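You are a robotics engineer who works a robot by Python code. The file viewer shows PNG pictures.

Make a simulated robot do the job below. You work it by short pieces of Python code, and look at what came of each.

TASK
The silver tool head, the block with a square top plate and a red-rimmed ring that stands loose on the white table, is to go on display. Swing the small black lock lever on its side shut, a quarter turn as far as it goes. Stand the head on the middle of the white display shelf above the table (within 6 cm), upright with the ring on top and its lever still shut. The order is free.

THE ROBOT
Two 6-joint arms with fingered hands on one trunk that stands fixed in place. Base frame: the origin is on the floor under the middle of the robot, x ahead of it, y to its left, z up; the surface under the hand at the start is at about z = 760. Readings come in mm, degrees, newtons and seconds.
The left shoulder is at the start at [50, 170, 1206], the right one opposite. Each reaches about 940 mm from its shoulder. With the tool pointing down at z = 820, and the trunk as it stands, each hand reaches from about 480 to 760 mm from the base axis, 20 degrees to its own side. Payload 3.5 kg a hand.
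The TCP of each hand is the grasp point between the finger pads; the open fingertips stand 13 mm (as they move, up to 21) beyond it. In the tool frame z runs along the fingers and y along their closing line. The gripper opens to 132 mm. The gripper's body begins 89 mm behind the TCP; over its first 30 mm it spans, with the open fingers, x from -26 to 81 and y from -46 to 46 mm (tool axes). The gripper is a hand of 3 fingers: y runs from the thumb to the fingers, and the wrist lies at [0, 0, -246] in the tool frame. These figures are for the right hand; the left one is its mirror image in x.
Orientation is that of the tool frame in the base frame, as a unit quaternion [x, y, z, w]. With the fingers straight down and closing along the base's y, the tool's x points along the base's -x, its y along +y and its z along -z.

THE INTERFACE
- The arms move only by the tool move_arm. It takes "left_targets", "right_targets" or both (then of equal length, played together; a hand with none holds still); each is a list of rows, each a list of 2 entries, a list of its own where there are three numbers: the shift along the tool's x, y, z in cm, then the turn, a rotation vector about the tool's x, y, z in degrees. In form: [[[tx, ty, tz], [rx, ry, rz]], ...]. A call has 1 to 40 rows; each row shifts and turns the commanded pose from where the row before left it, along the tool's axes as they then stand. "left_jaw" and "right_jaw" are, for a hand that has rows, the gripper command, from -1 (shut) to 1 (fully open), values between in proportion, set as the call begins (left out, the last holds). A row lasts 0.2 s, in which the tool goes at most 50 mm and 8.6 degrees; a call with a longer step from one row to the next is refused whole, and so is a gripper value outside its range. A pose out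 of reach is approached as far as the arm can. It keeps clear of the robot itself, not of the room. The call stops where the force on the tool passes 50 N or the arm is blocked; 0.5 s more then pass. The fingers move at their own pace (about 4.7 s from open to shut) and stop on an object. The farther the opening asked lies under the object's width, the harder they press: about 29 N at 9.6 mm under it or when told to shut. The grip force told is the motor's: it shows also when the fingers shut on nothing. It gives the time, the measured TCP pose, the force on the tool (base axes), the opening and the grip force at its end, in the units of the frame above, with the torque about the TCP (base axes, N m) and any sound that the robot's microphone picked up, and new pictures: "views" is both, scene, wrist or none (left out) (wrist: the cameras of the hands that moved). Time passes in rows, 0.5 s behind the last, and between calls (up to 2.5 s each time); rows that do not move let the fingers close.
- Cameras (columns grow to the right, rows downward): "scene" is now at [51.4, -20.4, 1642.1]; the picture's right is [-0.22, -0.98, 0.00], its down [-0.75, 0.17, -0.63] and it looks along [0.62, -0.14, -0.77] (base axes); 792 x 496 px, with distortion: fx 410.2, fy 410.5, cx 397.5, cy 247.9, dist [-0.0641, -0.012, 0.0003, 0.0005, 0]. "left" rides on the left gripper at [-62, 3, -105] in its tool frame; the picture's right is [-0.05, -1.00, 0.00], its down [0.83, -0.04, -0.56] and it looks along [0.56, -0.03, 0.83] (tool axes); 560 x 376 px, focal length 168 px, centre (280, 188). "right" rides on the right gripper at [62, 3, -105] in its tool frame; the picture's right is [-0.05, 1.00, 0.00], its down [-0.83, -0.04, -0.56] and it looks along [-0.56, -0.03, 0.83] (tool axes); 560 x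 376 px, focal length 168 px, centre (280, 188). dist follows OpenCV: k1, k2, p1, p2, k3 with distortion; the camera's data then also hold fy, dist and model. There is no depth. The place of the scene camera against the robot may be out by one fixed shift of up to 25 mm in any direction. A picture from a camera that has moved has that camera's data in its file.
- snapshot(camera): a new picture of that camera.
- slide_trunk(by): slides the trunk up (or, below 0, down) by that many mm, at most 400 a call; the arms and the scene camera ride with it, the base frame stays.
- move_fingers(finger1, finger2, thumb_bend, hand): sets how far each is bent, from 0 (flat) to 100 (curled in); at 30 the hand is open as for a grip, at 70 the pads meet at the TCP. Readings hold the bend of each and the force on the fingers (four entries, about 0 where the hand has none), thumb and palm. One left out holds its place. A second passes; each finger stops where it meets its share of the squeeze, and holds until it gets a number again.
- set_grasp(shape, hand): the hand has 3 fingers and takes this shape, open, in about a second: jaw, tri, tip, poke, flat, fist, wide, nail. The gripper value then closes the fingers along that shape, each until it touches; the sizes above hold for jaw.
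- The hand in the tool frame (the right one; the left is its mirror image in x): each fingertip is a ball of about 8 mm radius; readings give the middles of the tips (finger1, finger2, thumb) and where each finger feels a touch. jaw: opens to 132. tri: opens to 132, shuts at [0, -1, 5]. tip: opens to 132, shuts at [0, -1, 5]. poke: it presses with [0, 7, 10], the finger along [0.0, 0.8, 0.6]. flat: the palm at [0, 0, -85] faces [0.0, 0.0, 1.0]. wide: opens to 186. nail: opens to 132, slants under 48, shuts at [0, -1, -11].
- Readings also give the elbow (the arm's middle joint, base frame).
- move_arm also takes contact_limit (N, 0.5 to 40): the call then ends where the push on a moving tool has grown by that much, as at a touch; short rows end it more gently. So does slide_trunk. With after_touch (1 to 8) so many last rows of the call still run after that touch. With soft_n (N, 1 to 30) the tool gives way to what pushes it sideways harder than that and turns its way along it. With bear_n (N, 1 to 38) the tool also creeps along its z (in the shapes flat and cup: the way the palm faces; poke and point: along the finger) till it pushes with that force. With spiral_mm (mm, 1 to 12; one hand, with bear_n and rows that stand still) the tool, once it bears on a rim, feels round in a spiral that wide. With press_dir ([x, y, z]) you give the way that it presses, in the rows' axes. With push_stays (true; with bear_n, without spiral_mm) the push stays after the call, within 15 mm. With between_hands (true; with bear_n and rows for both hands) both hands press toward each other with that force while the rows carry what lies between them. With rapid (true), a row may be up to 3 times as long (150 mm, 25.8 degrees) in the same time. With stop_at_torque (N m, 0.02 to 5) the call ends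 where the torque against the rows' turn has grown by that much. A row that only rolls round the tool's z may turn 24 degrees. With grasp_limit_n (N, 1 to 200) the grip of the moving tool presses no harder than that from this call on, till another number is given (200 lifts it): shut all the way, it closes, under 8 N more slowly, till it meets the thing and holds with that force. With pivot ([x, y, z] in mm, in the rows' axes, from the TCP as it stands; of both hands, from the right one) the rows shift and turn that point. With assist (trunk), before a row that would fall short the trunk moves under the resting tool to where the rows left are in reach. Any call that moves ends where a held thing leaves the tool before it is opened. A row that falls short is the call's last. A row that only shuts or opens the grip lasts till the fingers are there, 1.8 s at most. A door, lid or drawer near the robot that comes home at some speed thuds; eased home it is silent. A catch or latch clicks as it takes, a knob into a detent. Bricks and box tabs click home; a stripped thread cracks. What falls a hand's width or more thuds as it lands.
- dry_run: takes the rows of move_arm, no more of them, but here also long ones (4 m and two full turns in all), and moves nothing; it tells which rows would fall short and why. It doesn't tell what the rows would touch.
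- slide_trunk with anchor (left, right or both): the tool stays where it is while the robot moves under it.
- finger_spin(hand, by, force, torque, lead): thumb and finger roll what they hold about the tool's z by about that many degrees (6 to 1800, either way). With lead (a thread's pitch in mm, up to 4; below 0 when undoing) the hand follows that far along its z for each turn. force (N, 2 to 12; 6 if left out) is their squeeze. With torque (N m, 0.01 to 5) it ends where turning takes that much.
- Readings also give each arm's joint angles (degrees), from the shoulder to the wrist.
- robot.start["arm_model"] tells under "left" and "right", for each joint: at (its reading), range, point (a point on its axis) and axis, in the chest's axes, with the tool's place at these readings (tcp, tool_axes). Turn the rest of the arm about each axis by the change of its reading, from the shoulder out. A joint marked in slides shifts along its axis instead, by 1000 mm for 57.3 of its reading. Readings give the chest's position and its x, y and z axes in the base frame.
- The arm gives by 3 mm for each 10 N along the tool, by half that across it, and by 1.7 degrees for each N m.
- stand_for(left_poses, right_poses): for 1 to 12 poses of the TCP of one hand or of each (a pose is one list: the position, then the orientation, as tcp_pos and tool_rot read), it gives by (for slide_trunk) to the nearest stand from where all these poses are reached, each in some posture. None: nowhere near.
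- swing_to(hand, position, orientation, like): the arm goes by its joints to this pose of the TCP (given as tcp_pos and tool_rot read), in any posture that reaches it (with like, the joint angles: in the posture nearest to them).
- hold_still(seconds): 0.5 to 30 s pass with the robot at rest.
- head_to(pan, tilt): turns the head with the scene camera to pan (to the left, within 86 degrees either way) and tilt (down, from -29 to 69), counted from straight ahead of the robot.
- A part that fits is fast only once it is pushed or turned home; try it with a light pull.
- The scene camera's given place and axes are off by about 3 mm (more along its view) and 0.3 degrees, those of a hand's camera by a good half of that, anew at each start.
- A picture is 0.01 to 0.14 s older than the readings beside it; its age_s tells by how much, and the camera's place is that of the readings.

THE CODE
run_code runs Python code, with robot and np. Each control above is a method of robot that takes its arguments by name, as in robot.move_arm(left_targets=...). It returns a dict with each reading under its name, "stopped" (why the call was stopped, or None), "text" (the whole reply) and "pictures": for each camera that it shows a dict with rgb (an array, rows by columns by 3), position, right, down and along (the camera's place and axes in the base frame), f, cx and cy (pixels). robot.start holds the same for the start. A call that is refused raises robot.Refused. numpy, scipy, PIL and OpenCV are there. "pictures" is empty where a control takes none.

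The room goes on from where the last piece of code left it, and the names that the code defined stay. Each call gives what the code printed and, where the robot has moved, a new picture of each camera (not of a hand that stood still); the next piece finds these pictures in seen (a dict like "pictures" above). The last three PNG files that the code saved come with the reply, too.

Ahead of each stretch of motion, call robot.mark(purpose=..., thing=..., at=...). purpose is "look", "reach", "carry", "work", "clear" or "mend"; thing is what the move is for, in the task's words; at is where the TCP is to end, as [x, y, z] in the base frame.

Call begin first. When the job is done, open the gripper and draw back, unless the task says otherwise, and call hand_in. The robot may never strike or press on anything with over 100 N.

Request:
begin()

```text
The code runs in /workdir/runs/start0.
clock: 0.0
left_tcp_pos: [332.5, 128.9, 731.0]
left_tool_rot: [0.746, 0.651, -0.093, -0.102]
left_wrist_force: [0.6, 0.1, 0.0]
left_ft_torque: [-0.03, -0.02, 0.01]
left_grip_width: 132.0
left_finger_force: 0.1
left_shape: jaw
left_bend: [30.0, 30.0, 30.0]
left_finger forces: [0.0, 0.0, 0.0, 0.0, 0.0, 0.0]
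left_fingertips: [[-10.9, 74.1, 4.9], [11.8, 74.4, 5.7], [0.4, -74.8, 4.6]]
left_joint angles: [-8.1, 56.0, 0.0, 0.2, 0.3, -71.7, 0.1]
left_elbow: [315.1, 132.2, 1027.4]
right_tcp_pos: [682.7, -170.5, 1079.1]
right_tool_rot: [0.0, 1.0, 0.0, -0.001]
right_wrist_force: [-0.2, -0.4, -0.3]
right_ft_torque: [0.02, 0.0, 0.0]
right_grip_width: 131.9
right_finger_force: 0.0
right_shape: jaw
right_bend: [30.0, 30.0, 30.0]
right_finger forces: [0.1, 0.0, 0.0, 0.0, 0.1, 0.1]
right_fingertips: [[12.3, 74.5, 5.5], [-12.1, 74.0, 4.8], [0.1, -75.6, 3.7]]
right_joint angles: [0.0, 100.8, 0.0, 12.8, 0.0, -100.8, -90.0]
right_elbow: [583.1, -170.5, 1307.1]
trunk travel left (down, up): [-691.0, 19.0]
chest position: [1.0, -0.3, 1205.2]
chest axes: [[1.0, 0.0, -0.0009], [0.0, 1.0, 0.0001], [0.0009, -0.0001, 1.0]]
head pan, tilt: [-12.8, 50.6]
at 0 s; pictures: scene, right, left
```

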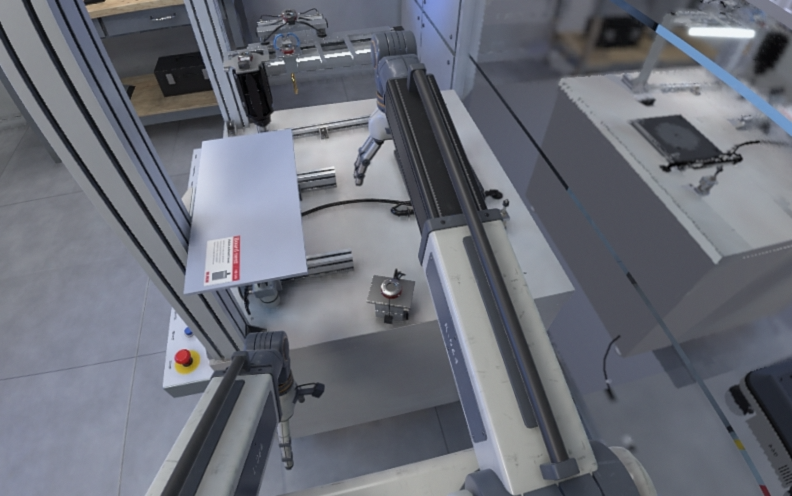

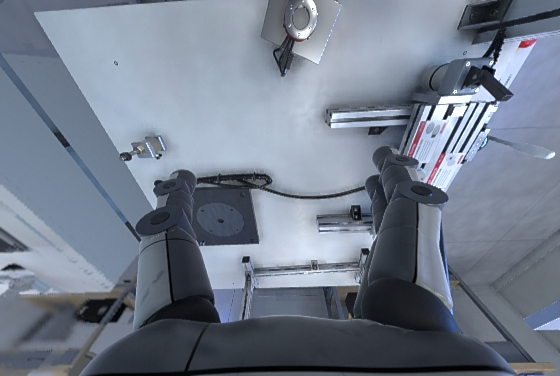

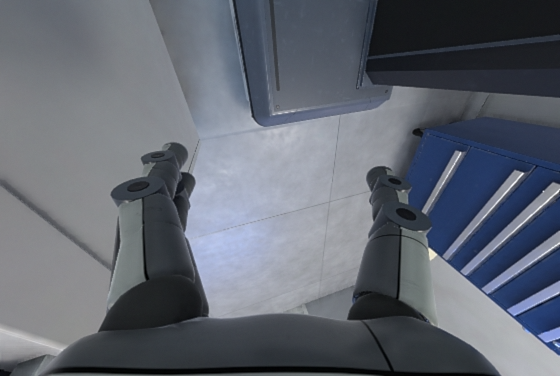

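```python
import cv2, numpy as np
from PIL import Image
S=robot.start
print(S.keys())
for k,v in S['pictures'].items():
    print(k,{a:b for a,b in v.items() if a!='rgb'})
def crop(p,x0,y0,x1,y1,s,name):
    im=p['rgb'][y0:y1,x0:x1]
    im=cv2.resize(im,None,fx=s,fy=s,interpolation=cv2.INTER_CUBIC)
    Image.fromarray(im).save(name)
crop(S['pictures']['scene'],350,255,440,335,10,'a.png')
crop(S['pictures']['right'],245,0,355,90,9,'b.png')
crop(S['pictures']['scene'],150,80,590,420,3,'c.png')
print(S['arm_model'])
```

```text
dict_keys(['stopped', 'text', 'clock', 'left_tcp_pos', 'left_tool_rot', 'left_wrist_force', 'left_ft_torque', 'left_grip_width', 'left_finger_force', 'left_shape', 'left_bend', 'left_finger forces', 'left_fingertips', 'left_joint angles', 'left_elbow', 'right_tcp_pos', 'right_tool_rot', 'right_wrist_force', 'right_ft_torque', 'right_grip_width', 'right_finger_force', 'right_shape', 'right_bend', 'right_finger forces', 'right_fingertips', 'right_joint angles', 'right_elbow', 'trunk travel left (down, up)', 'chest position', 'chest axes', 'head pan, tilt', 'pictures', 'arm_model'])
scene {'position': array([  51.4,  -20.4, 1642.1]), 'right': array([-2.210e-01, -9.753e-01,  1.000e-04]), 'down': array([-0.7547,  0.1709, -0.6335]), 'along': array([ 0.6178, -0.1401, -0.7738]), 'f': 410.2, 'cx': 397.5, 'cy': 247.9, 'fy': 410.5, 'dist': array([-0.0641, -0.012 ,  0.0003,  0.0005,  0.    ]), 'model': 'radial', 'age_s': 0.037}
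right {'position': array([ 623.2, -166.5, 1182.8]), 'right': array([ 0.0511,  0.9986, -0.0025]), 'down': array([ 0.832 , -0.0411,  0.5533]), 'along': array([ 0.5525, -0.0304, -0.833 ]), 'f': 167.6, 'cx': 280.0, 'cy': 188.0, 'age_s': 0.023}
left {'position': array([355. ,  64.8, 831.6]), 'right': array([-0.9589,  0.0809,  0.272 ]), 'down': array([0.2223, 0.8099, 0.5428]), 'along': array([-0.1764,  0.581 , -0.7946]), 'f': 167.6, 'cx': 280.0, 'cy': 188.0, 'age_s': 0.043}
{'left': {'at': [-8.11, 55.99, 0.0, 0.23, 0.34, -71.75, 0.08], 'range': [[-107.0, 107.0], [38.0, 138.0], [0.0, 0.0], [0.0, 16.0], [-164.0, 164.0], [-115.0, 115.0], [-172.0, 172.0]], 'point': [[49.0, 170.1, -129.2], [48.9, 170.1, 0.8], [295.3, 135.0, -166.8], [315.0, 132.2, -180.2], [315.0, 132.2, -180.2], [397.1, 120.5, -236.1], [379.6, 122.6, -298.6]], 'axis': [[-0.0009, 0.0001, 1.0], [-0.141, -0.99, -0.0001], [0.0, 0.0, 0.0], [0.8212, -0.1169, -0.5586], [-0.8212, 0.1169, 0.5586], [-0.1378, -0.9905, 0.0048], [0.2688, -0.0327, 0.9627]], 'slides': [False, False, False, True, False, False, False], 'tcp': [330.9, 128.6, -473.2], 'tool_axes': [[0.1365, 0.9906, -0.0044], [0.9535, -0.1326, -0.2707], [-0.2688, 0.0327, -0.9627]]}, 'right': {'at': [0.0, 100.81, 0.0, 12.8, 0.0, -100.81, -90.0], 'range': [[-107.0, 107.0], [38.0, 138.0], [0.0, 0.0], [0.0, 16.0], [-164.0, 164.0], [-115.0, 115.0], [-172.0, 172.0]], 'point': [[49.0, -169.9, -129.2], [48.9, -169.9, 0.8], [343.6, -169.9, 57.3], [582.6, -169.9, 103.2], [582.6, -169.9, 103.2], [680.8, -169.9, 122.0], [680.9, -169.9, 57.0]], 'axis': [[0.0009, -0.0001, -1.0], [0.0, -1.0, 0.0001], [0.0, 0.0, 0.0], [0.9821, 0.0, 0.1884], [0.9821, 0.0, 0.1884], [0.0, -1.0, 0.0001], [0.0009, -0.0001, -1.0]], 'slides': [False, False, False, True, False, False, False], 'tcp': [681.1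, -170.0, -124.3], 'tool_axes': [[-1.0, 0.0, -0.0009], [0.0, 1.0, -0.0001], [0.0009, -0.0001, -1.0]]}}
at 0 s; pictures: a.png, b.png, c.png
```

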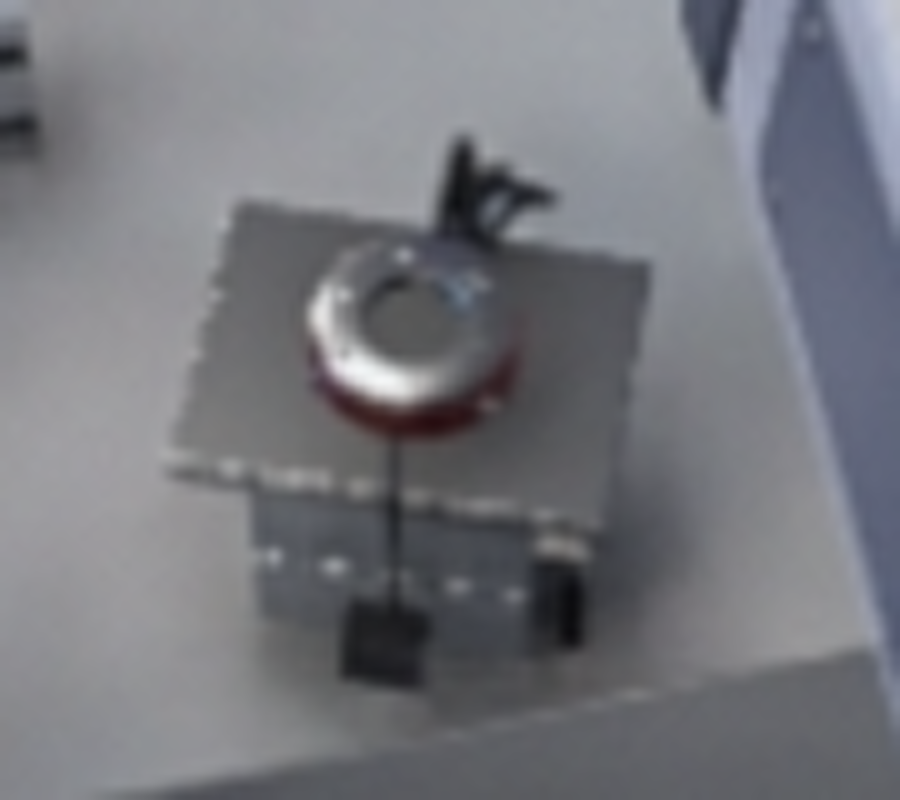

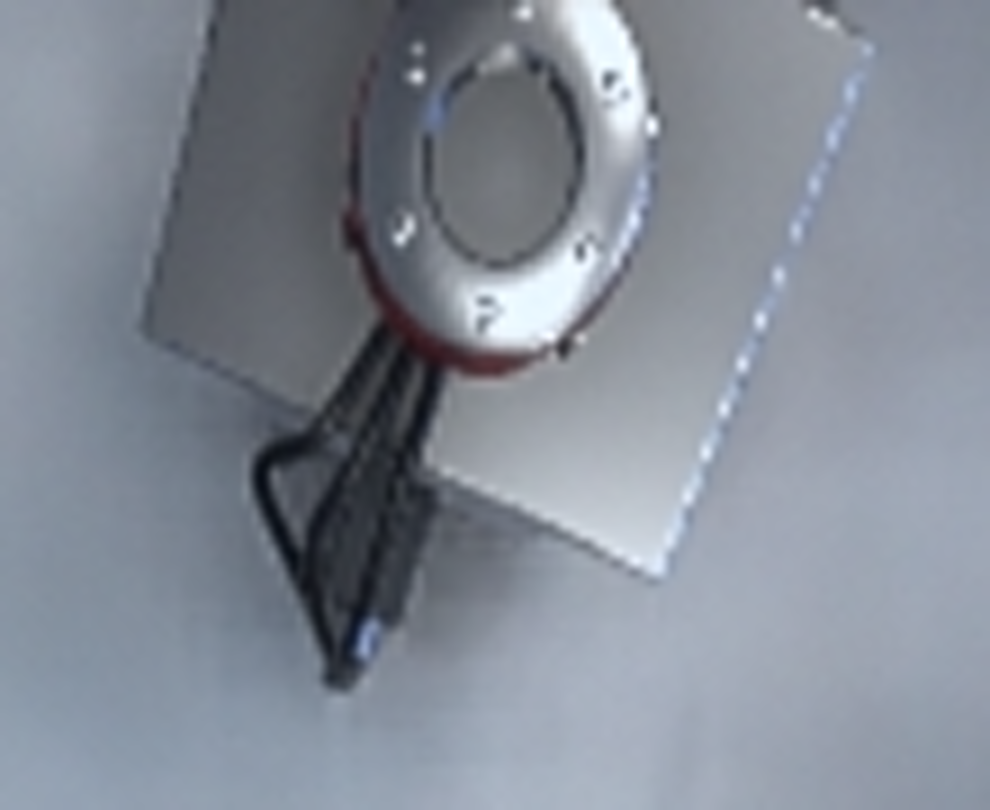

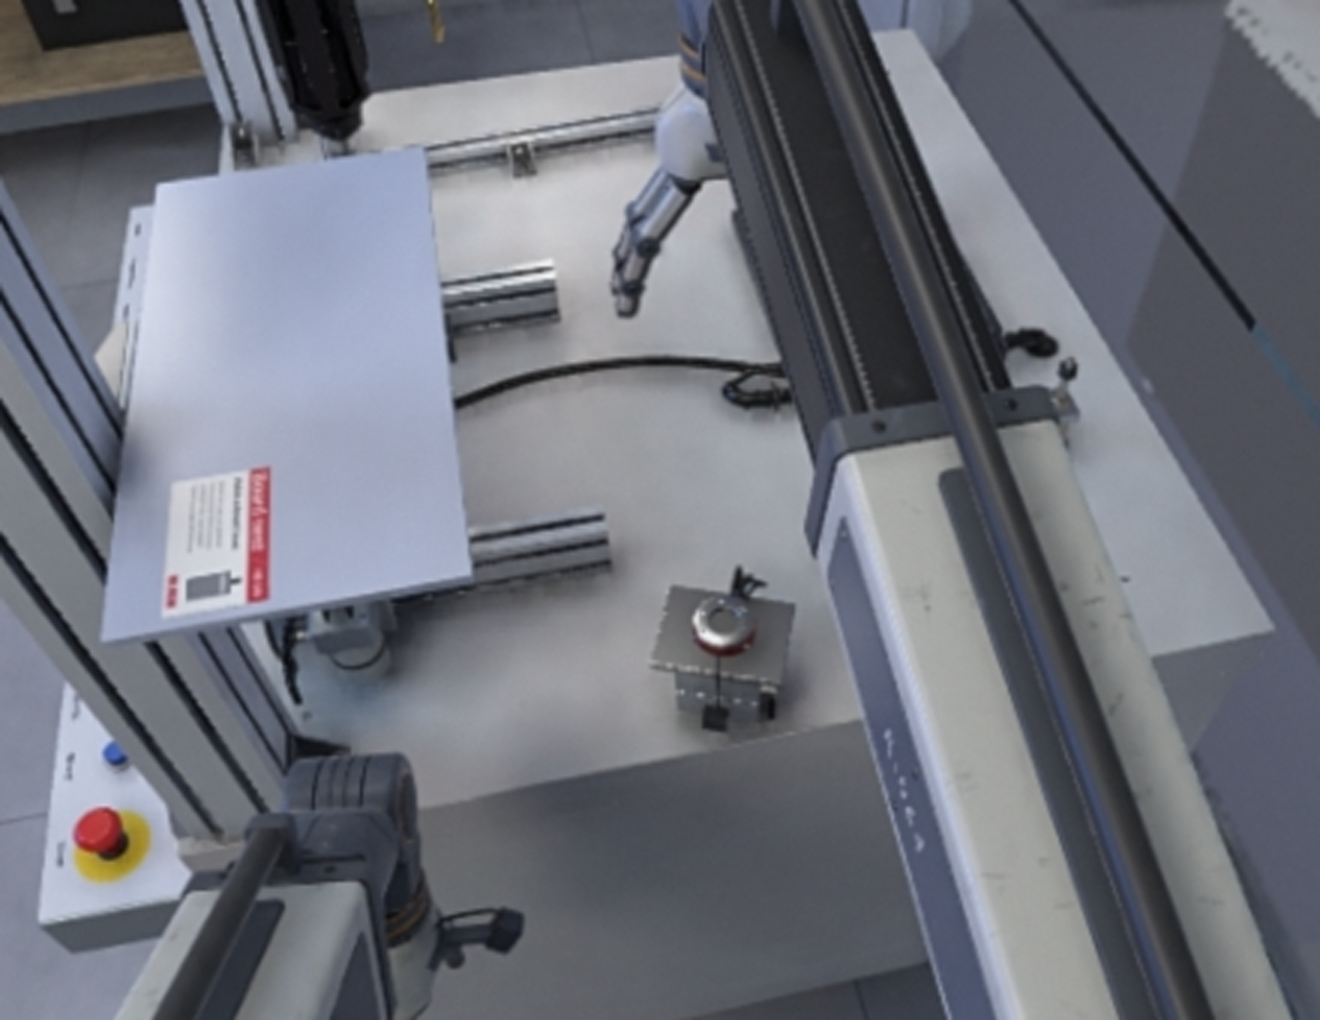

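```python
from scipy.spatial.transform import Rotation as Rot
def ray(p,u,v):
    f=p['f'];fy=p.get('fy',f)
    if 'dist' in p:
        K=np.array([[f,0,p['cx']],[0,fy,p['cy']],[0,0,1]])
        x,y=cv2.undistortPoints(np.array([[[u,v]]],float),K,np.array(p['dist']))[0,0]
    else:
        x=(u-p['cx'])/f;y=(v-p['cy'])/fy
    d=x*np.array(p['right'])+y*np.array(p['down'])+np.array(p['along'])
    return np.array(p['position']),d/np.linalg.norm(d)
def onz(p,u,v,z):
    o,d=ray(p,u,v);return o+d*(z-o[2])/d[2]
def proj(p,P):
    P=np.atleast_2d(P)-p['position']
    x=P@p['right']/(P@p['along']);y=P@p['down']/(P@p['along'])
    if 'dist' in p:
        k1,k2,p1,p2,k3=p['dist'];r2=x*x+y*y
        c=1+k1*r2+k2*r2**2+k3*r2**3
        x,y=x*c+2*p1*x*y+p2*(r2+2*x*x),y*c+p1*(r2+2*y*y)+2*p2*x*y
    return np.c_[p['f']*x+p['cx'],p.get('fy',p['f'])*y+p['cy']]
def tri(*rs):
    A=np.zeros((3,3));b=np.zeros(3)
    for o,d in rs:
        M=np.eye(3)-np.outer(d,d);A+=M;b+=M@o
    P=np.linalg.solve(A,b)
    return P,[round(float(np.linalg.norm(np.cross(P-o,d))),1) for o,d in rs]
def avg(cam,n=8):
    ps=[robot.snapshot(camera=cam)['pictures'][cam] for i in range(n)]
    p=dict(ps[-1]);p['rgb']=np.mean([q['rgb'].astype(float) for q in ps],0).round().astype(np.uint8)
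    return p
sc0=avg('scene');r0=avg('right')
def cp(x,y,x0,y0,s): return (x0+(x+.5)/s-.5,y0+(y+.5)/s-.5)
np.set_printoptions(precision=1,suppress=True)
for nm,a,b in [('far left',(238,200),(660,580)),('far right',(652,265),(140,335)),('near left',(165,465),(872,45)),('ring',(412,315),(503,158)),('cabletip',(463,135),(340,688))]:
    print(nm,tri(ray(sc0,*cp(*a,350,255,10)),ray(r0,*cp(*b,245,0,9))))
def crop(p,x0,y0,x1,y1,s,name,g=1.0):
    im=p['rgb'][y0:y1,x0:x1]
    im=(255*(im/255.)**g).astype(np.uint8)
    im=cv2.resize(im,None,fx=s,fy=s,interpolation=cv2.INTER_LANCZOS4)
    Image.fromarray(im).save(name)
crop(sc0,360,262,425,330,14,'a.png',0.7)
crop(r0,0,0,560,376,3,'b.png',0.8)
print(robot.snapshot(camera='scene')['text'])
```

```text
far left (array([612.3, -97.9, 851. ]), [8.7, 8.7])
far right (array([ 573.9, -187.2,  854.1]), [6.9, 6.9])
near left (array([546.6, -68.7, 846.3]), [9.1, 9.1])
ring (array([ 560.3, -128.6,  869.9]), [8.3, 8.3])
cabletip (array([ 624.4, -155.1,  846.5]), [8.6, 8.6])
taken
at 0 s; pictures: a.png, b.png
```

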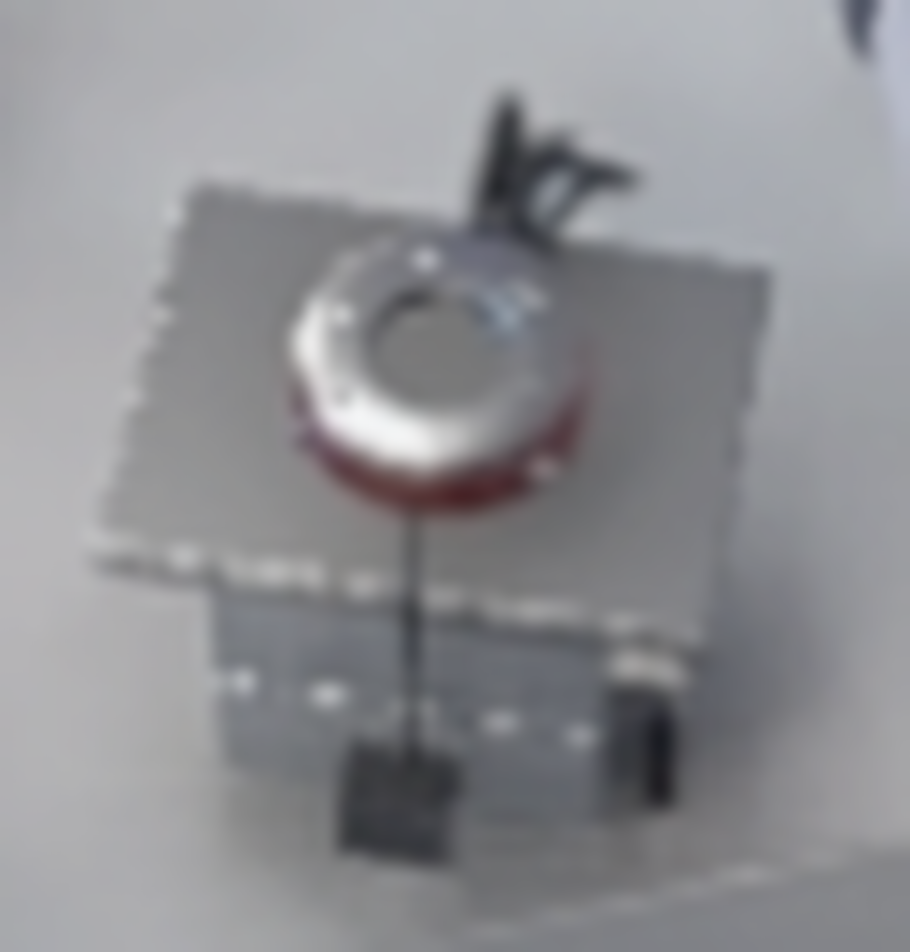

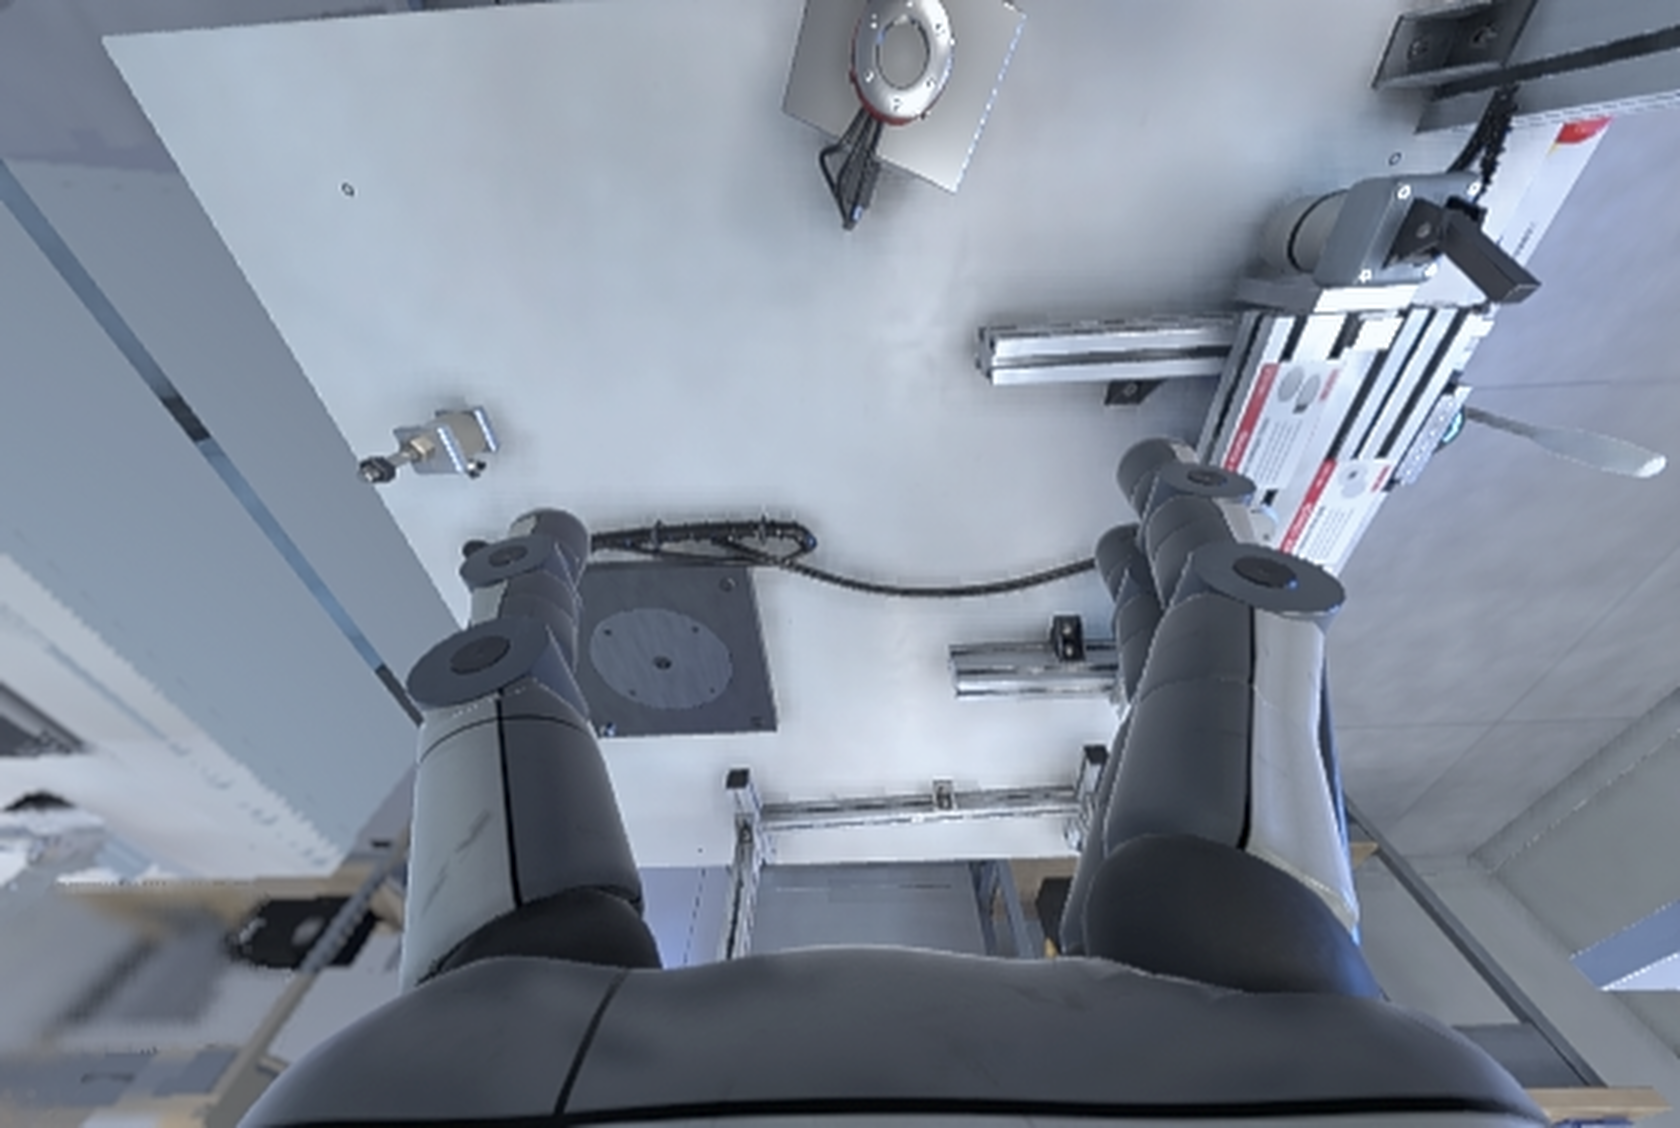

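```python
def T(S,h): return np.array(S[h+'_tcp_pos']),Rot.from_quat(S[h+'_tool_rot'])
def overlay(p,pts,x0,y0,x1,y1,s,name,g=1.0,lines=[]):
    im=p['rgb'][y0:y1,x0:x1]
    im=(255*(im/255.)**g).astype(np.uint8)
    im=cv2.resize(im,None,fx=s,fy=s,interpolation=cv2.INTER_LANCZOS4).copy()
    f=lambda uv:(int(round((uv[0]-x0+.5)*s-.5)),int(round((uv[1]-y0+.5)*s-.5)))
    if len(pts):
        for uv in proj(p,np.array(pts)): cv2.circle(im,f(uv),3,(0,255,0),-1)
    for a,b in lines:
        uv=proj(p,np.array([a,b]));cv2.line(im,f(uv[0]),f(uv[1]),(255,255,0),1)
    if name: Image.fromarray(im).save(name)
    return im
tips={}
for h in ['left','right']:
    t,R=T(S,h);tips[h]=t+R.apply(S[h+'_fingertips']);print(tips[h],proj(sc0,tips[h]))
overlay(sc0,tips['right'],335,140,395,200,14,'a.png')
overlay(sc0,tips['left'],255,420,325,490,12,'b.png')
crop(sc0,280,80,590,350,5,'c.png')
```

```text
[[400.3 108.5 706.1]
 [403.4 131.  705.1]
 [260.  139.2 747. ]] [[308.4 402.5]
 [298.5 403.4]
 [296.5 466.8]]
[[ 670.4  -96.  1073.6]
 [ 694.8  -96.5 1074.3]
 [ 682.6 -246.1 1075.4]] [[366.5 188.9]
 [364.7 180.8]
 [435.8 173.7]]
at 0 s; pictures: a.png, b.png, c.png
```

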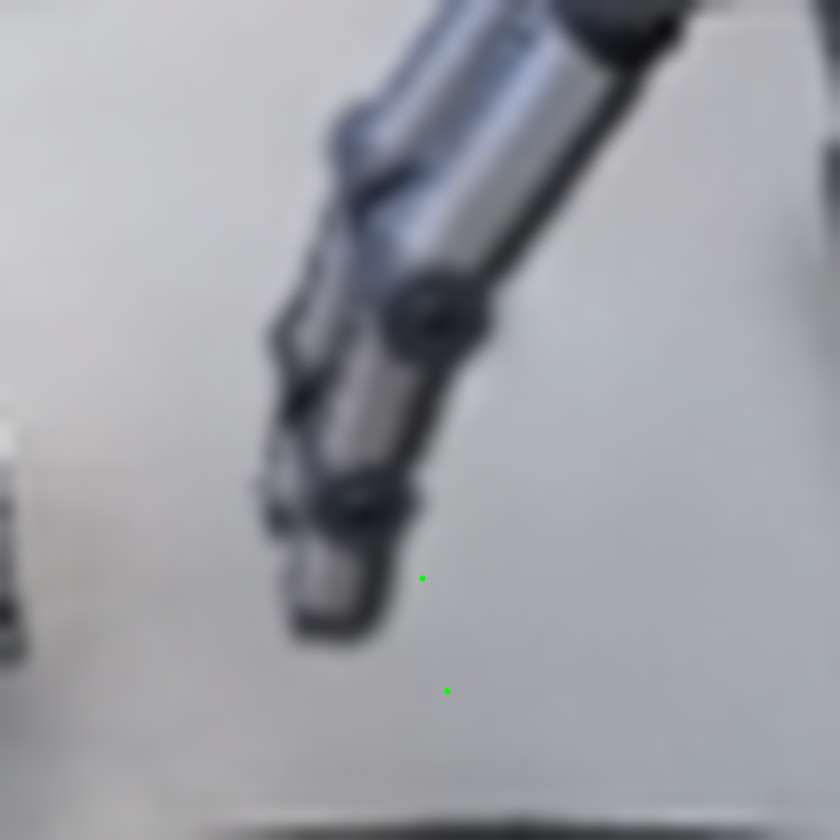

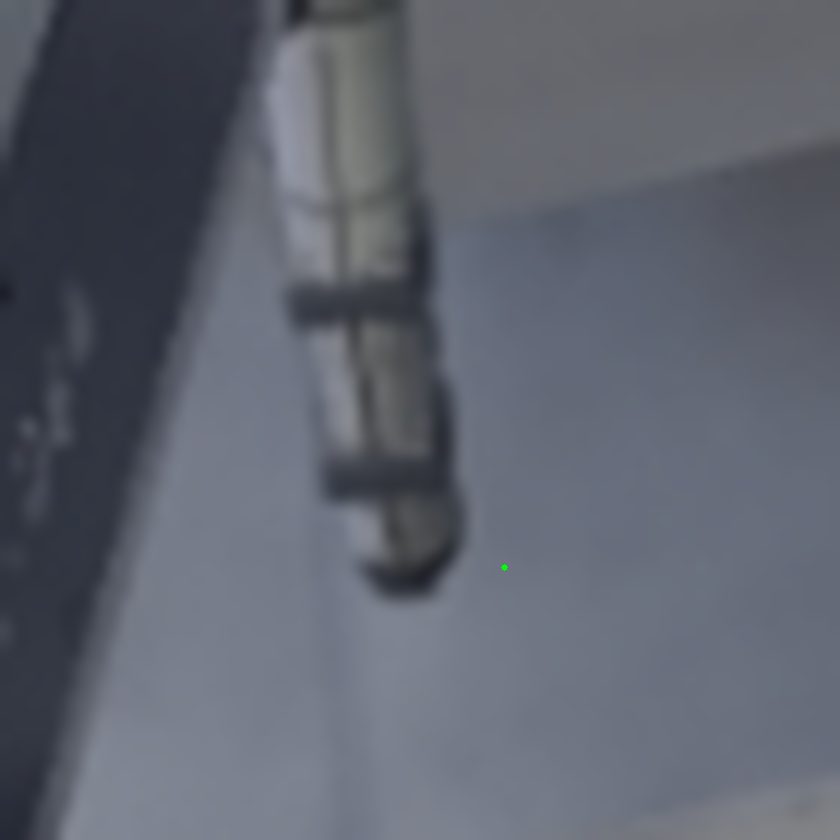

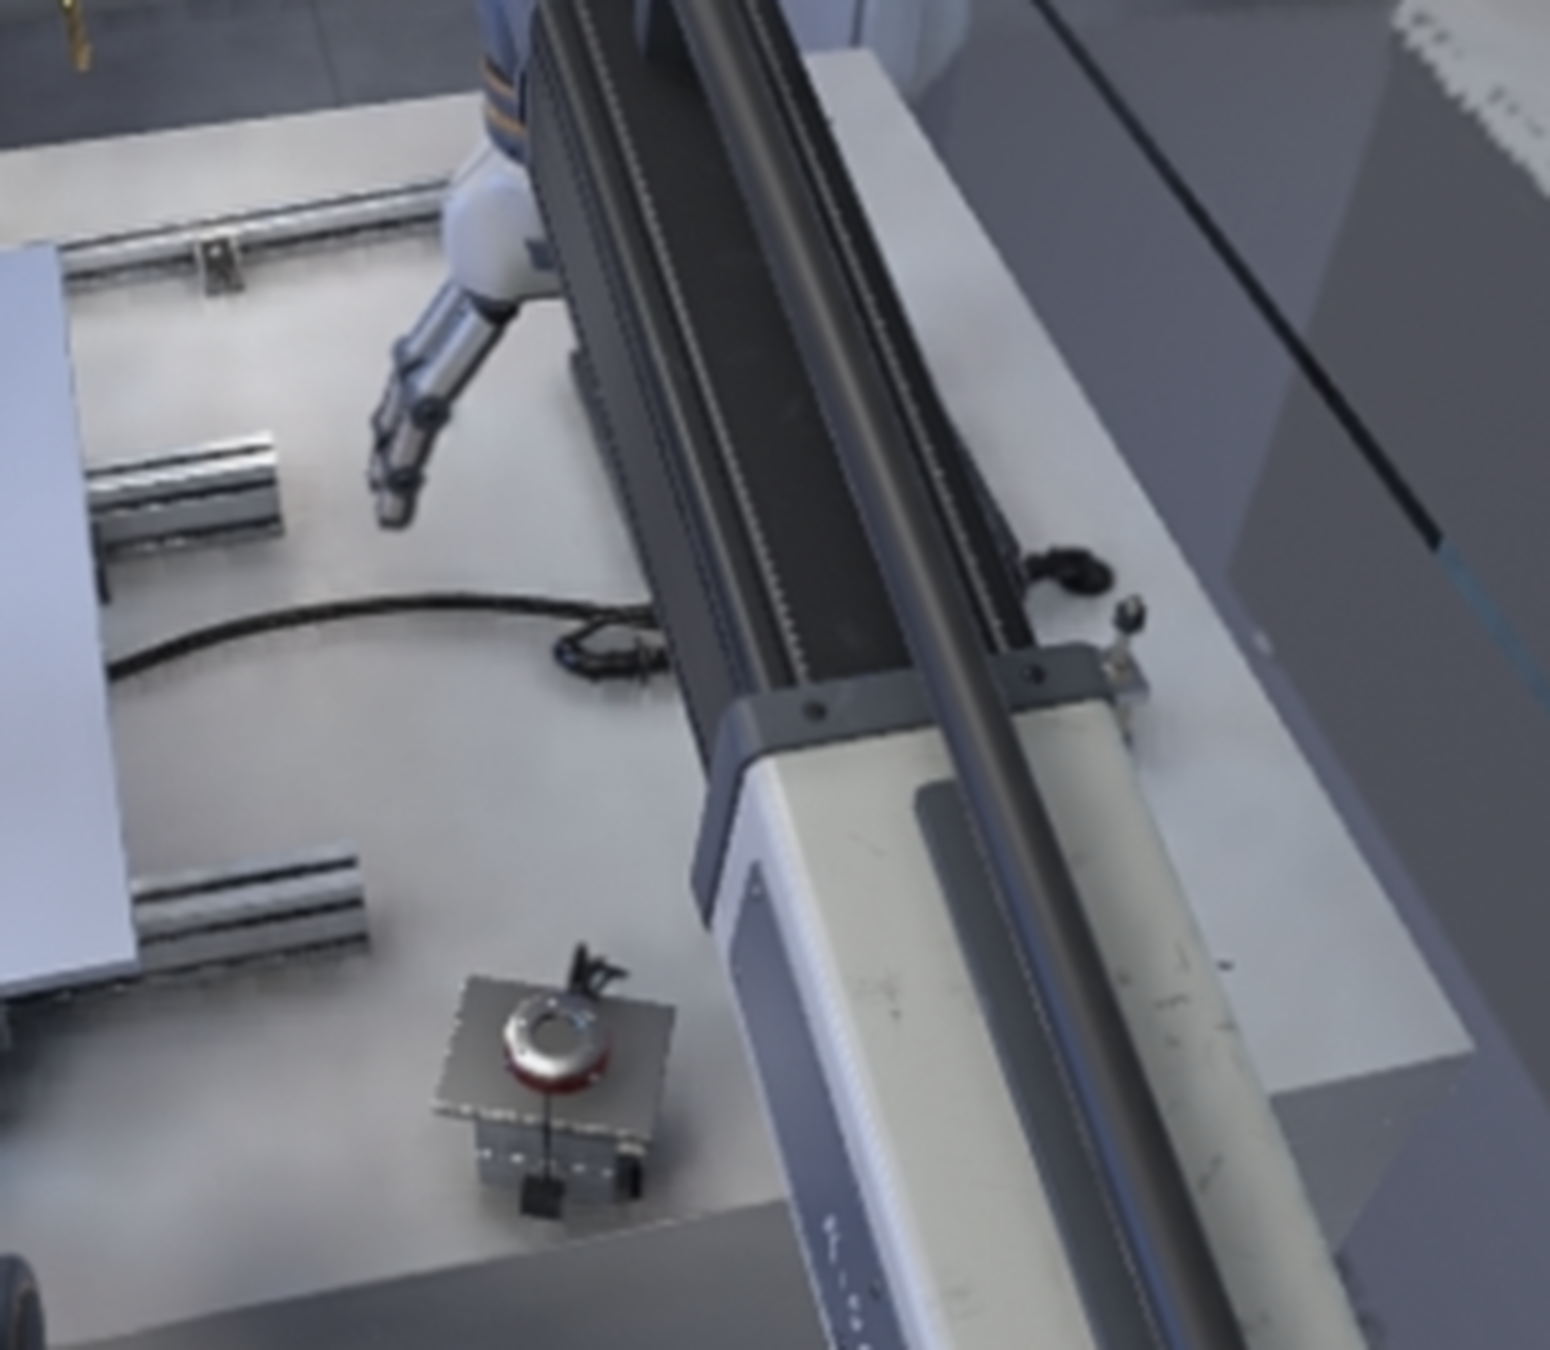

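```python
from scipy.optimize import least_squares
pairs=[(cp(*a,350,255,10),cp(*b,245,0,9),None) for a,b in [((238,200),(660,580)),((652,265),(140,335)),((165,465),(872,45)),((412,315),(503,158)),((463,135),(340,688))]]
pairs+=[(cp(*a,280,80,5),cp(*b,0,0,3),z) for a,b,z in [((1474,1047),(103,38),760),((1225,965),(348,188),760),((1130,608),(375,470),None),((218,258),(943,796),None),((357,846),(993,385),None),((273,432),(956,698),None)]]
known=[(tips['right'][0],cp(335,595,335,140,14)),(tips['left'][2],cp(403,553,255,420,12))]
def sh(p,d):
    q=dict(p);q['position']=np.array(p['position'])+d;return q
def res(x):
    q=sh(sc0,x[:3]);r=[]
    for P,uv in known: r+=list(proj(q,P)[0]-uv)
    for i,(a,b,z) in enumerate(pairs):
        P=x[3+3*i:6+3*i];r+=list(proj(q,P)[0]-a)+list(proj(r0,P)[0]-b)
        if z: r.append((P[2]-z)/5)
    r+=list(x[:3]/30)
    return np.array(r)
x0=np.r_[0,0,0,np.concatenate([tri(ray(sc0,*a),ray(r0,*b))[0] for a,b,z in pairs])]
o=least_squares(res,x0,loss='soft_l1');print(o.x.reshape(-1,3));print(o.fun)
dS=o.x[:3];sc=sh(sc0,dS)
for z in [1050,1100,1150,1200]:
    print(z,[onz(sc,*cp(*a,150,80,3),z) for a in [(158,185),(425,147),(471,577),(103,638)]])
print('table edge',[onz(sc,*cp(*a,280,80,5),760) for a in [(50,1348),(788,1197),(1474,1047)]])
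crop(sc0,0,0,340,400,4,'a.png')
```

```text
[[  -2.7  -14.9  -19.2]
 [ 608.9 -104.   838.3]
 [ 570.2 -195.3  837.1]
 [ 541.7  -74.9  836.9]
 [ 555.7 -135.2  856.9]
 [ 622.5 -162.6  828.5]
 [ 505.4 -599.8  762.2]
 [ 582.1 -496.5  762. ]
 [ 739.2 -482.2  871.9]
 [1342.7  -50.9  744.5]
 [ 719.5  -64.6  812.9]
 [1051.9  -64.5  811.4]]
[-0.1 -0.  -1.3 -0.7 -0.1 -0.  -0.1 -0.   0.2 -0.   0.2  0.   0.1  0.
  0.   0.   0.2  0.   0.1  0.   0.5  0.   0.3  0.1  0.3 -0.   0.2 -0.1
  0.4  0.5 -0.1  0.3 -0.1  0.4 -0.1  0.3 -0.1  0.2 -0.1  0.5 -0.2  0.6
 -0.4 -0.2 -0.3 -0.2  0.2  0.9  0.2  1.  -0.1 -0.5 -0.6]
1050 [array([ 924.1,  237.9, 1050. ]), array([ 923.1,   27.9, 1050. ]), array([ 488.3,   25.9, 1050. ]), array([ 491.3,  234.3, 1050. ])]
1100 [array([ 847.7,  214.1, 1100. ]), array([ 846.8,   22.4, 1100. ]), array([ 449.9,   20.6, 1100. ]), array([ 452.7,  210.7, 1100. ])]
1150 [array([ 771.3,  190.2, 1150. ]), array([ 770.5,   16.9, 1150. ]), array([ 411.6,   15.2, 1150. ]), array([ 414. ,  187.2, 1150. ])]
1200 [array([ 694.9,  166.4, 1200. ]), array([ 694.2,   11.4, 1200. ]), array([ 373.2,    9.9, 1200. ]), array([ 375.4,  163.7, 1200. ])]
table edge [array([501.3, 114.1, 760. ]), array([ 503. , -235.5,  760. ]), array([ 506.7, -600.4,  760. ])]
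at 0 s; pictures: a.png
```

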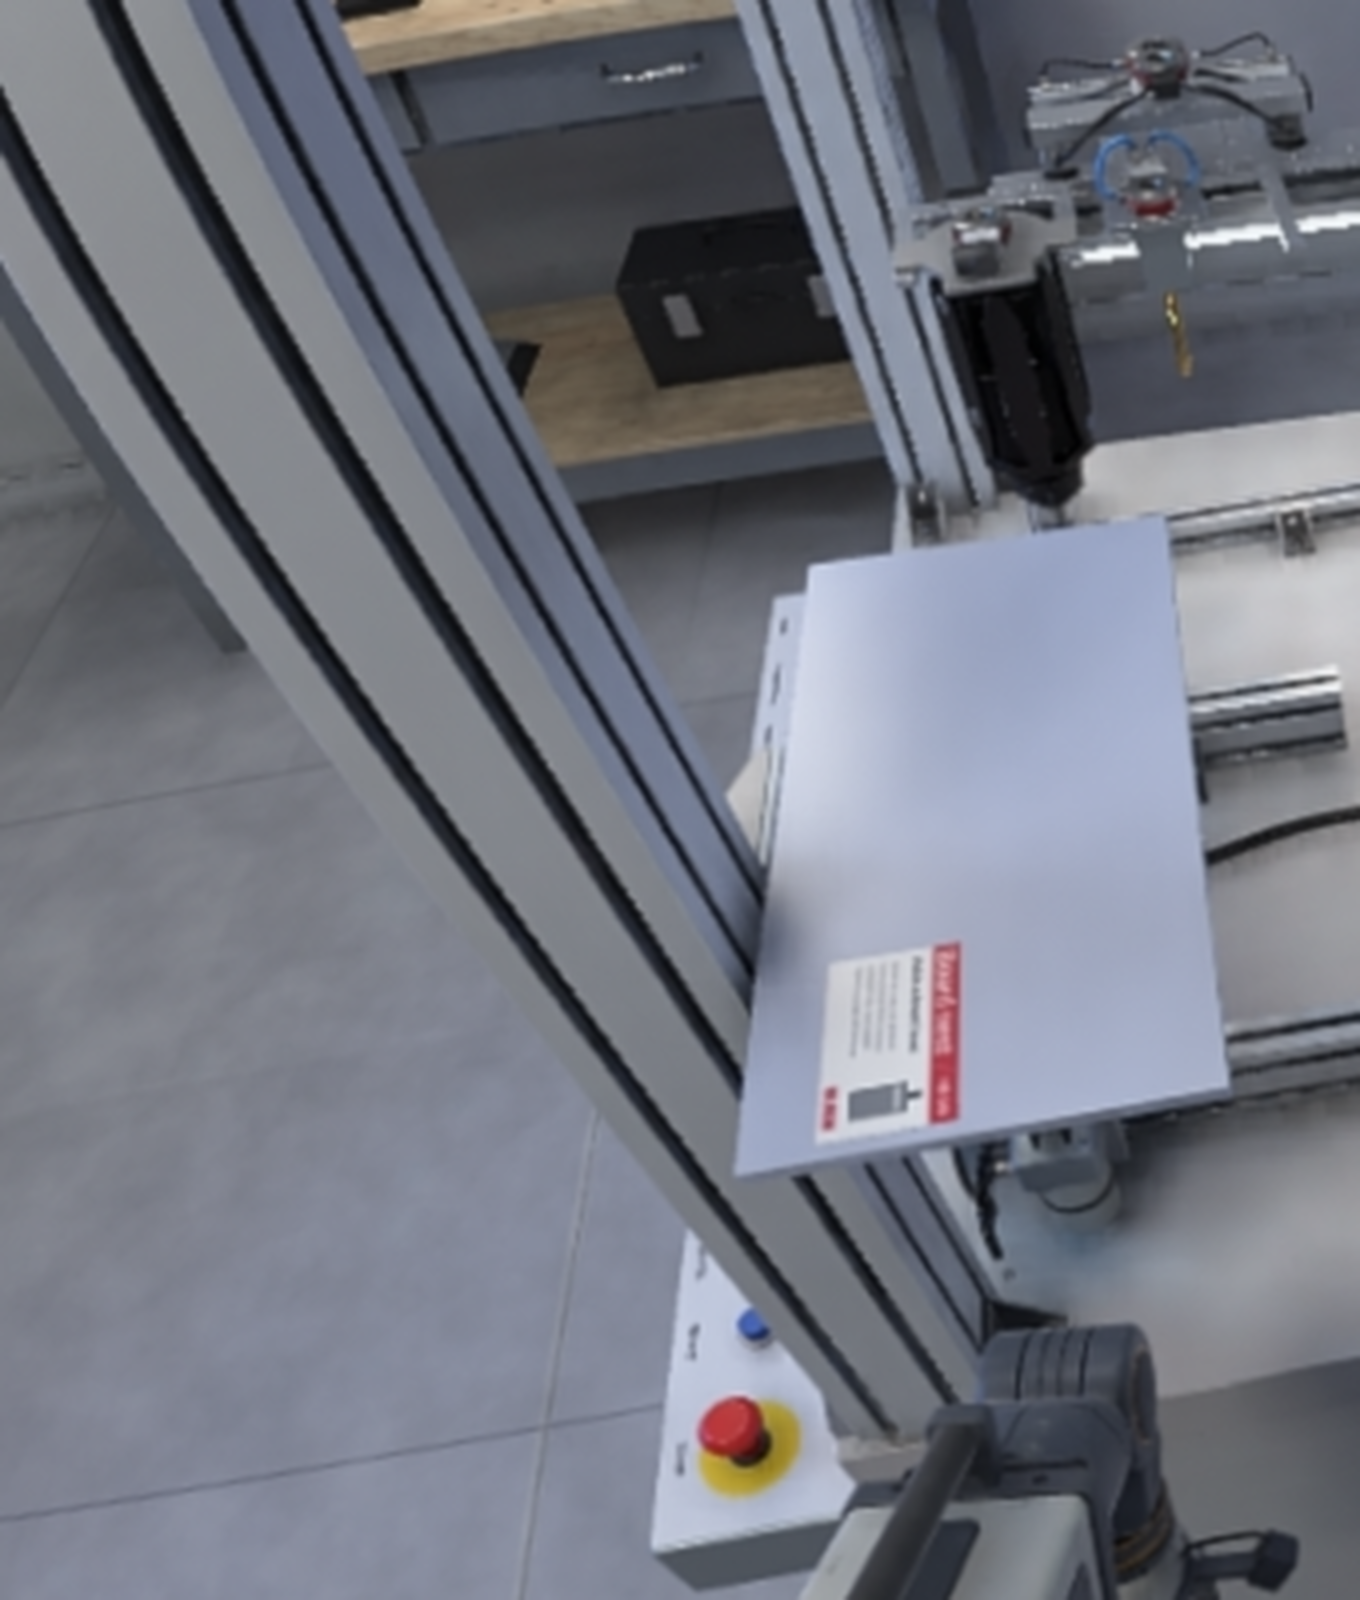

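```python
for a in [(840,1440),(890,1435),(955,1402),(980,1350),(988,1300),(1060,1315),(897,490),(925,540)]:
    print(a,onz(sc,*cp(*a,0,0,4),760))
for a in [(1372,88),(1400,15),(1420,130),(1435,85),(1395,158)]:
    print(a,onz(r0,*cp(*a,0,0,3),760))
print(tri(ray(sc,*cp(1008,1273,0,0,4)),ray(r0,*cp(1395,158,0,0,3))))
for z in [1140,1160,1180,1200,1220,1250]:
    print(z,[onz(sc,*cp(*a,0,0,4),z) for a in [(810,566),(1166,516),(1228,1086),(736,1172),(765,890),(740,1120)]])
crop(r0,420,0,560,376,4,'a.png')
for nm,a in [('nl',(90,552)),('nr',(705,640)),('fl',(195,183)),('fr',(772,268))]:
    print(nm,onz(sc,*cp(*a,360,262,14),837.5))
for nm,a in [('lever top',(655,705)),('lever bot',(655,805)),('boss',(645,668)),('box',(400,750)),('box',(395,860)),('body bl',(225,765)),('body br',(600,820))]:
    print(nm,[onz(sc,*cp(*a,360,262,14),z) for z in (760,780,800,820)])
```

```text
(840, 1440) [513.4 294.9 760. ]
(890, 1435) [510.7 266.6 760. ]
(955, 1402) [523.7 230.1 760. ]
(980, 1350) [554.3 215.8 760. ]
(988, 1300) [586.9 211.2 760. ]
(1060, 1315) [567.6 168.9 760. ]
(897, 490) [1471.3  306.   760. ]
(925, 540) [1382.6  276.3  760. ]
(1372, 88) [566.4 163.9 760. ]
(1400, 15) [534.9 163.5 760. ]
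(1420, 130) [588.3 205.  760. ]
(1435, 85) [567.  201.9 760. ]
(1395, 158) [601.9 196.9 760. ]
(array([602.4, 198.5, 759.4]), [1.1, 1.1])
1140 [array([ 787.4,  195.5, 1140. ]), array([ 786. ,   18.4, 1140. ]), array([ 420.8,   16.2, 1140. ]), array([ 421.4,  192.4, 1140. ]), array([ 562.1,  194.9, 1140. ]), array([ 444.6,  193.2, 1140. ])]
1160 [array([ 756.8,  185.9, 1160. ]), array([ 755.5,   16.2, 1160. ]), array([ 405.4,   14.1, 1160. ]), array([ 405.9,  183. , 1160. ]), array([ 540.8,  185.4, 1160. ]), array([ 428.2,  183.7, 1160. ])]
1180 [array([ 726.2,  176.3, 1180. ]), array([ 724.9,   14. , 1180. ]), array([ 390.,   12., 1180.]), array([ 390.5,  173.5, 1180. ]), array([ 519.6,  175.8, 1180. ]), array([ 411.8,  174.3, 1180. ])]
1200 [array([ 695.6,  166.8, 1200. ]), array([ 694.4,   11.7, 1200. ]), array([ 374.6,    9.8, 1200. ]), array([ 375.1,  164.1, 1200. ]), array([ 498.3,  166.3, 1200. ]), array([ 395.4,  164.8, 1200. ])]
1220 [array([ 665. ,  157.2, 1220. ]), array([ 663.8,    9.5, 1220. ]), array([ 359.2,    7.7, 1220. ]), array([ 359.6,  154.7, 1220. ]), array([ 477. ,  156.8, 1220. ]), array([ 379. ,  155.4, 1220. ])]
1250 [array([ 619.1,  142.9, 1250. ]), array([ 618. ,    6.2, 1250. ]), array([ 336.1,    4.5, 1250. ]), array([ 336.5,  140.5, 1250. ]), array([ 445.1,  142.5, 1250. ]), array([ 354.4,  141.2, 1250. ])]
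nl [541.6 -74.7 837.5]
nr [ 504.1 -166.8  837.5]
fl [ 609.2 -104.5  837.5]
fr [ 571.  -194.7  837.5]
lever top [array([ 538.3, -168.2,  760. ]), array([ 527. , -165.2,  780. ]), array([ 515.6, -162.1,  800. ]), array([ 504.3, -159. ,  820. ])]
lever bot [array([ 519.3, -163.7,  760. ]), array([ 508.4, -160.7,  780. ]), array([ 497.5, -157.7,  800. ]), array([ 486.6, -154.7,  820. ])]
boss [array([ 545.9, -168.3,  760. ]), array([ 534.4, -165.2,  780. ]), array([ 522.8, -162.1,  800. ]), array([ 511.3, -159. ,  820. ])]
box [array([ 539.4, -123.5,  760. ]), array([ 528. , -121.5,  780. ]), array([ 516.6, -119.4,  800. ]), array([ 505.3, -117.4,  820. ])]
box [array([ 518.8, -118.3,  760. ]), array([ 507.9, -116.4,  780. ]), array([ 497. , -114.4,  800. ]), array([ 486.1, -112.5,  820. ])]
body bl [array([543.1, -93.7, 760. ]), array([531.6, -92.3, 780. ]), array([520.2, -91. , 800. ]), array([508.7, -89.6, 820. ])]
body br [array([ 518.6, -153.9,  760. ]), array([ 507.7, -151.1,  780. ]), array([ 496.8, -148.4,  800. ]), array([ 485.9, -145.6,  820. ])]
at 0 s; pictures: a.png
```

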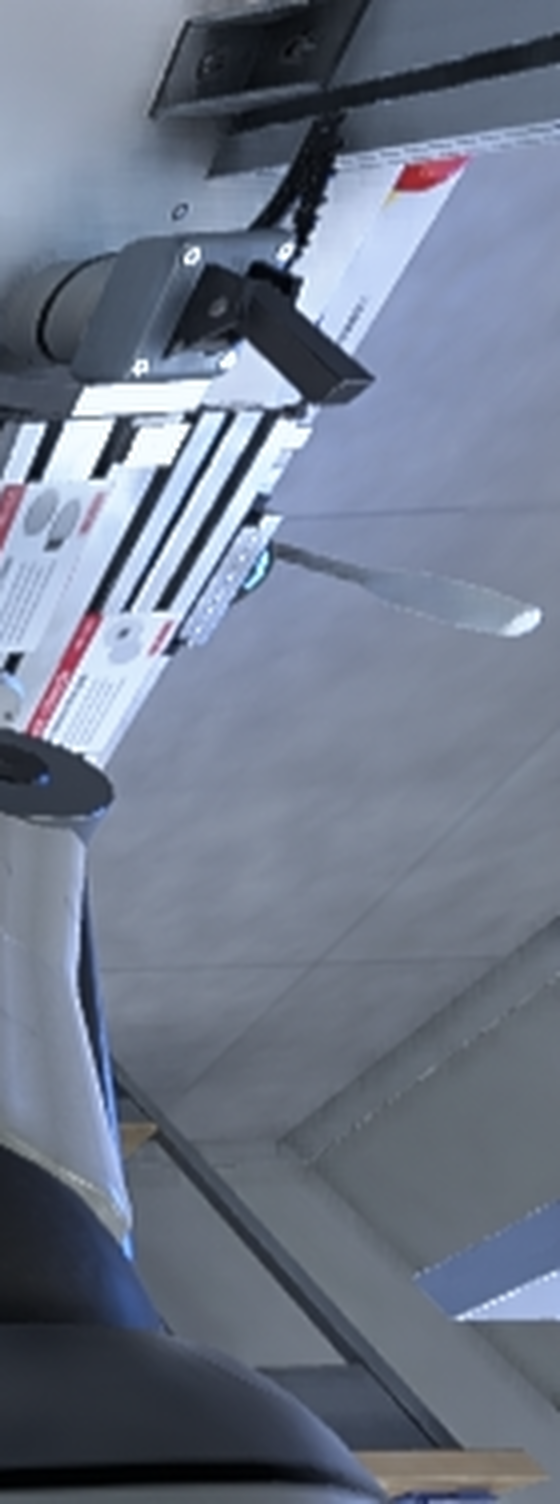

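```python
print('shelf corner',tri(ray(sc,*cp(1166,516,0,0,4)),ray(r0,*cp(466,1320,420,0,4))))
from scipy.spatial.transform import Slerp
from scipy.interpolate import CubicSpline, PchipInterpolator
cur=dict(S)
def upd(r):
    cur.update({k:v for k,v in r.items() if k!='pictures'});return r
def show(r,hs=('left','right')):
    print('stopped',r['stopped'],'clock',r.get('clock'))
    for h in hs:
        print(h,{k[len(h)+1:]:v for k,v in r.items() if k.startswith(h+'_')})
    print({k:v for k,v in r.items() if not k.startswith(('left_','right_')) and k not in('pictures','text','chest axes','stopped','clock')})
def Rz(a): return Rot.from_euler('z',a,degrees=True)
DOWN=Rot.from_quat([0,1,0,0])
def torows(poses,start):
    rows=[];p,R=start
    for q,Q in poses:
        rows.append([(R.inv().apply(q-p)/10).tolist(),(R.inv()*Q).as_rotvec(degrees=True).tolist()]);p,R=q,Q
    return rows
def path(start,wps,v=40,w=7,n=None,ease=True):
    P=np.array([start[0]]+[np.array(a,float) for a,b in wps]);Rs=Rot.concatenate([start[1]]+[b for a,b in wps])
    d=[max(np.linalg.norm(P[i+1]-P[i])/v,np.degrees((Rs[i].inv()*Rs[i+1]).magnitude())/w,1e-3) for i in range(len(P)-1)]
    t=np.r_[0,np.cumsum(d)]
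    if n is None: n=int(np.ceil(t[-1]*1.05+(2 if ease else 0)))
    wt=np.ones(n)
    if ease and n>=4: wt[[0,-1]]=.35;wt[[1,-2]]=.75
    s=np.clip(np.cumsum(wt)/wt.sum()*t[-1],0,t[-1])
    f=PchipInterpolator(t,P);sl=Slerp(t,Rs)
    return [(f(x),sl(x)) for x in s]
def rows_to(h,wps,**k):
    st=T(cur,h);return torows(path(st,wps,**k),st)
def jaw(mm): return mm/66-1
rows=rows_to('right',[([525,-268,848],Rz(-10)*DOWN)])
print(len(rows),robot.dry_run(right_targets=rows)['text'])
robot.mark(purpose='reach',thing='lock lever of the tool head',at=[525,-268,848])
r=upd(robot.move_arm(right_targets=rows,right_jaw=jaw(80)));show(r,['right'])
r1=avg('right');sc1=sh(avg('scene'),dS)
crop(r1,320,30,480,200,7,'a.png',0.7)
```

```text
shelf corner (array([ 792.4,   18.9, 1135.9]), [0.1, 0.1])
10 every row is in reach
right fingertips at the last pose, as now bent (base frame): [[526.0, -193.0, 844.0], [550.0, -197.0, 844.0], [512.0, -341.0, 845.0]]
stopped None clock 3.0
right {'tcp_pos': [526.2, -267.4, 849.2], 'tool_rot': [0.086, 0.996, 0.0, 0.001], 'wrist_force': [0.0, 0.4, 1.0], 'ft_torque': [0.02, 0.0, -0.03], 'grip_width': 79.4, 'finger_force': 0.0, 'shape': 'jaw', 'bend': [46.0, 46.0, 47.0], 'finger forces': [0.0, 0.1, 0.0, 0.0, 0.0, 0.0], 'fingertips': [[12.2, 48.2, 5.8], [-11.7, 48.1, 6.4], [-1.1, -49.2, 4.2]], 'joint angles': [11.5, 77.3, 0.0, 4.4, 0.1, -77.1, -91.7], 'elbow': [430.0, -245.3, 1118.5]}
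{"right joints allow a turn about the tool's z of": [260.0, -80.0], 'trunk travel left (down, up)': [-691.0, 19.0], 'chest position': [0.7, -0.4, 1205.2], 'head pan, tilt': [-12.8, 50.6]}
at 3 s; pictures: scene, right, a.png
```

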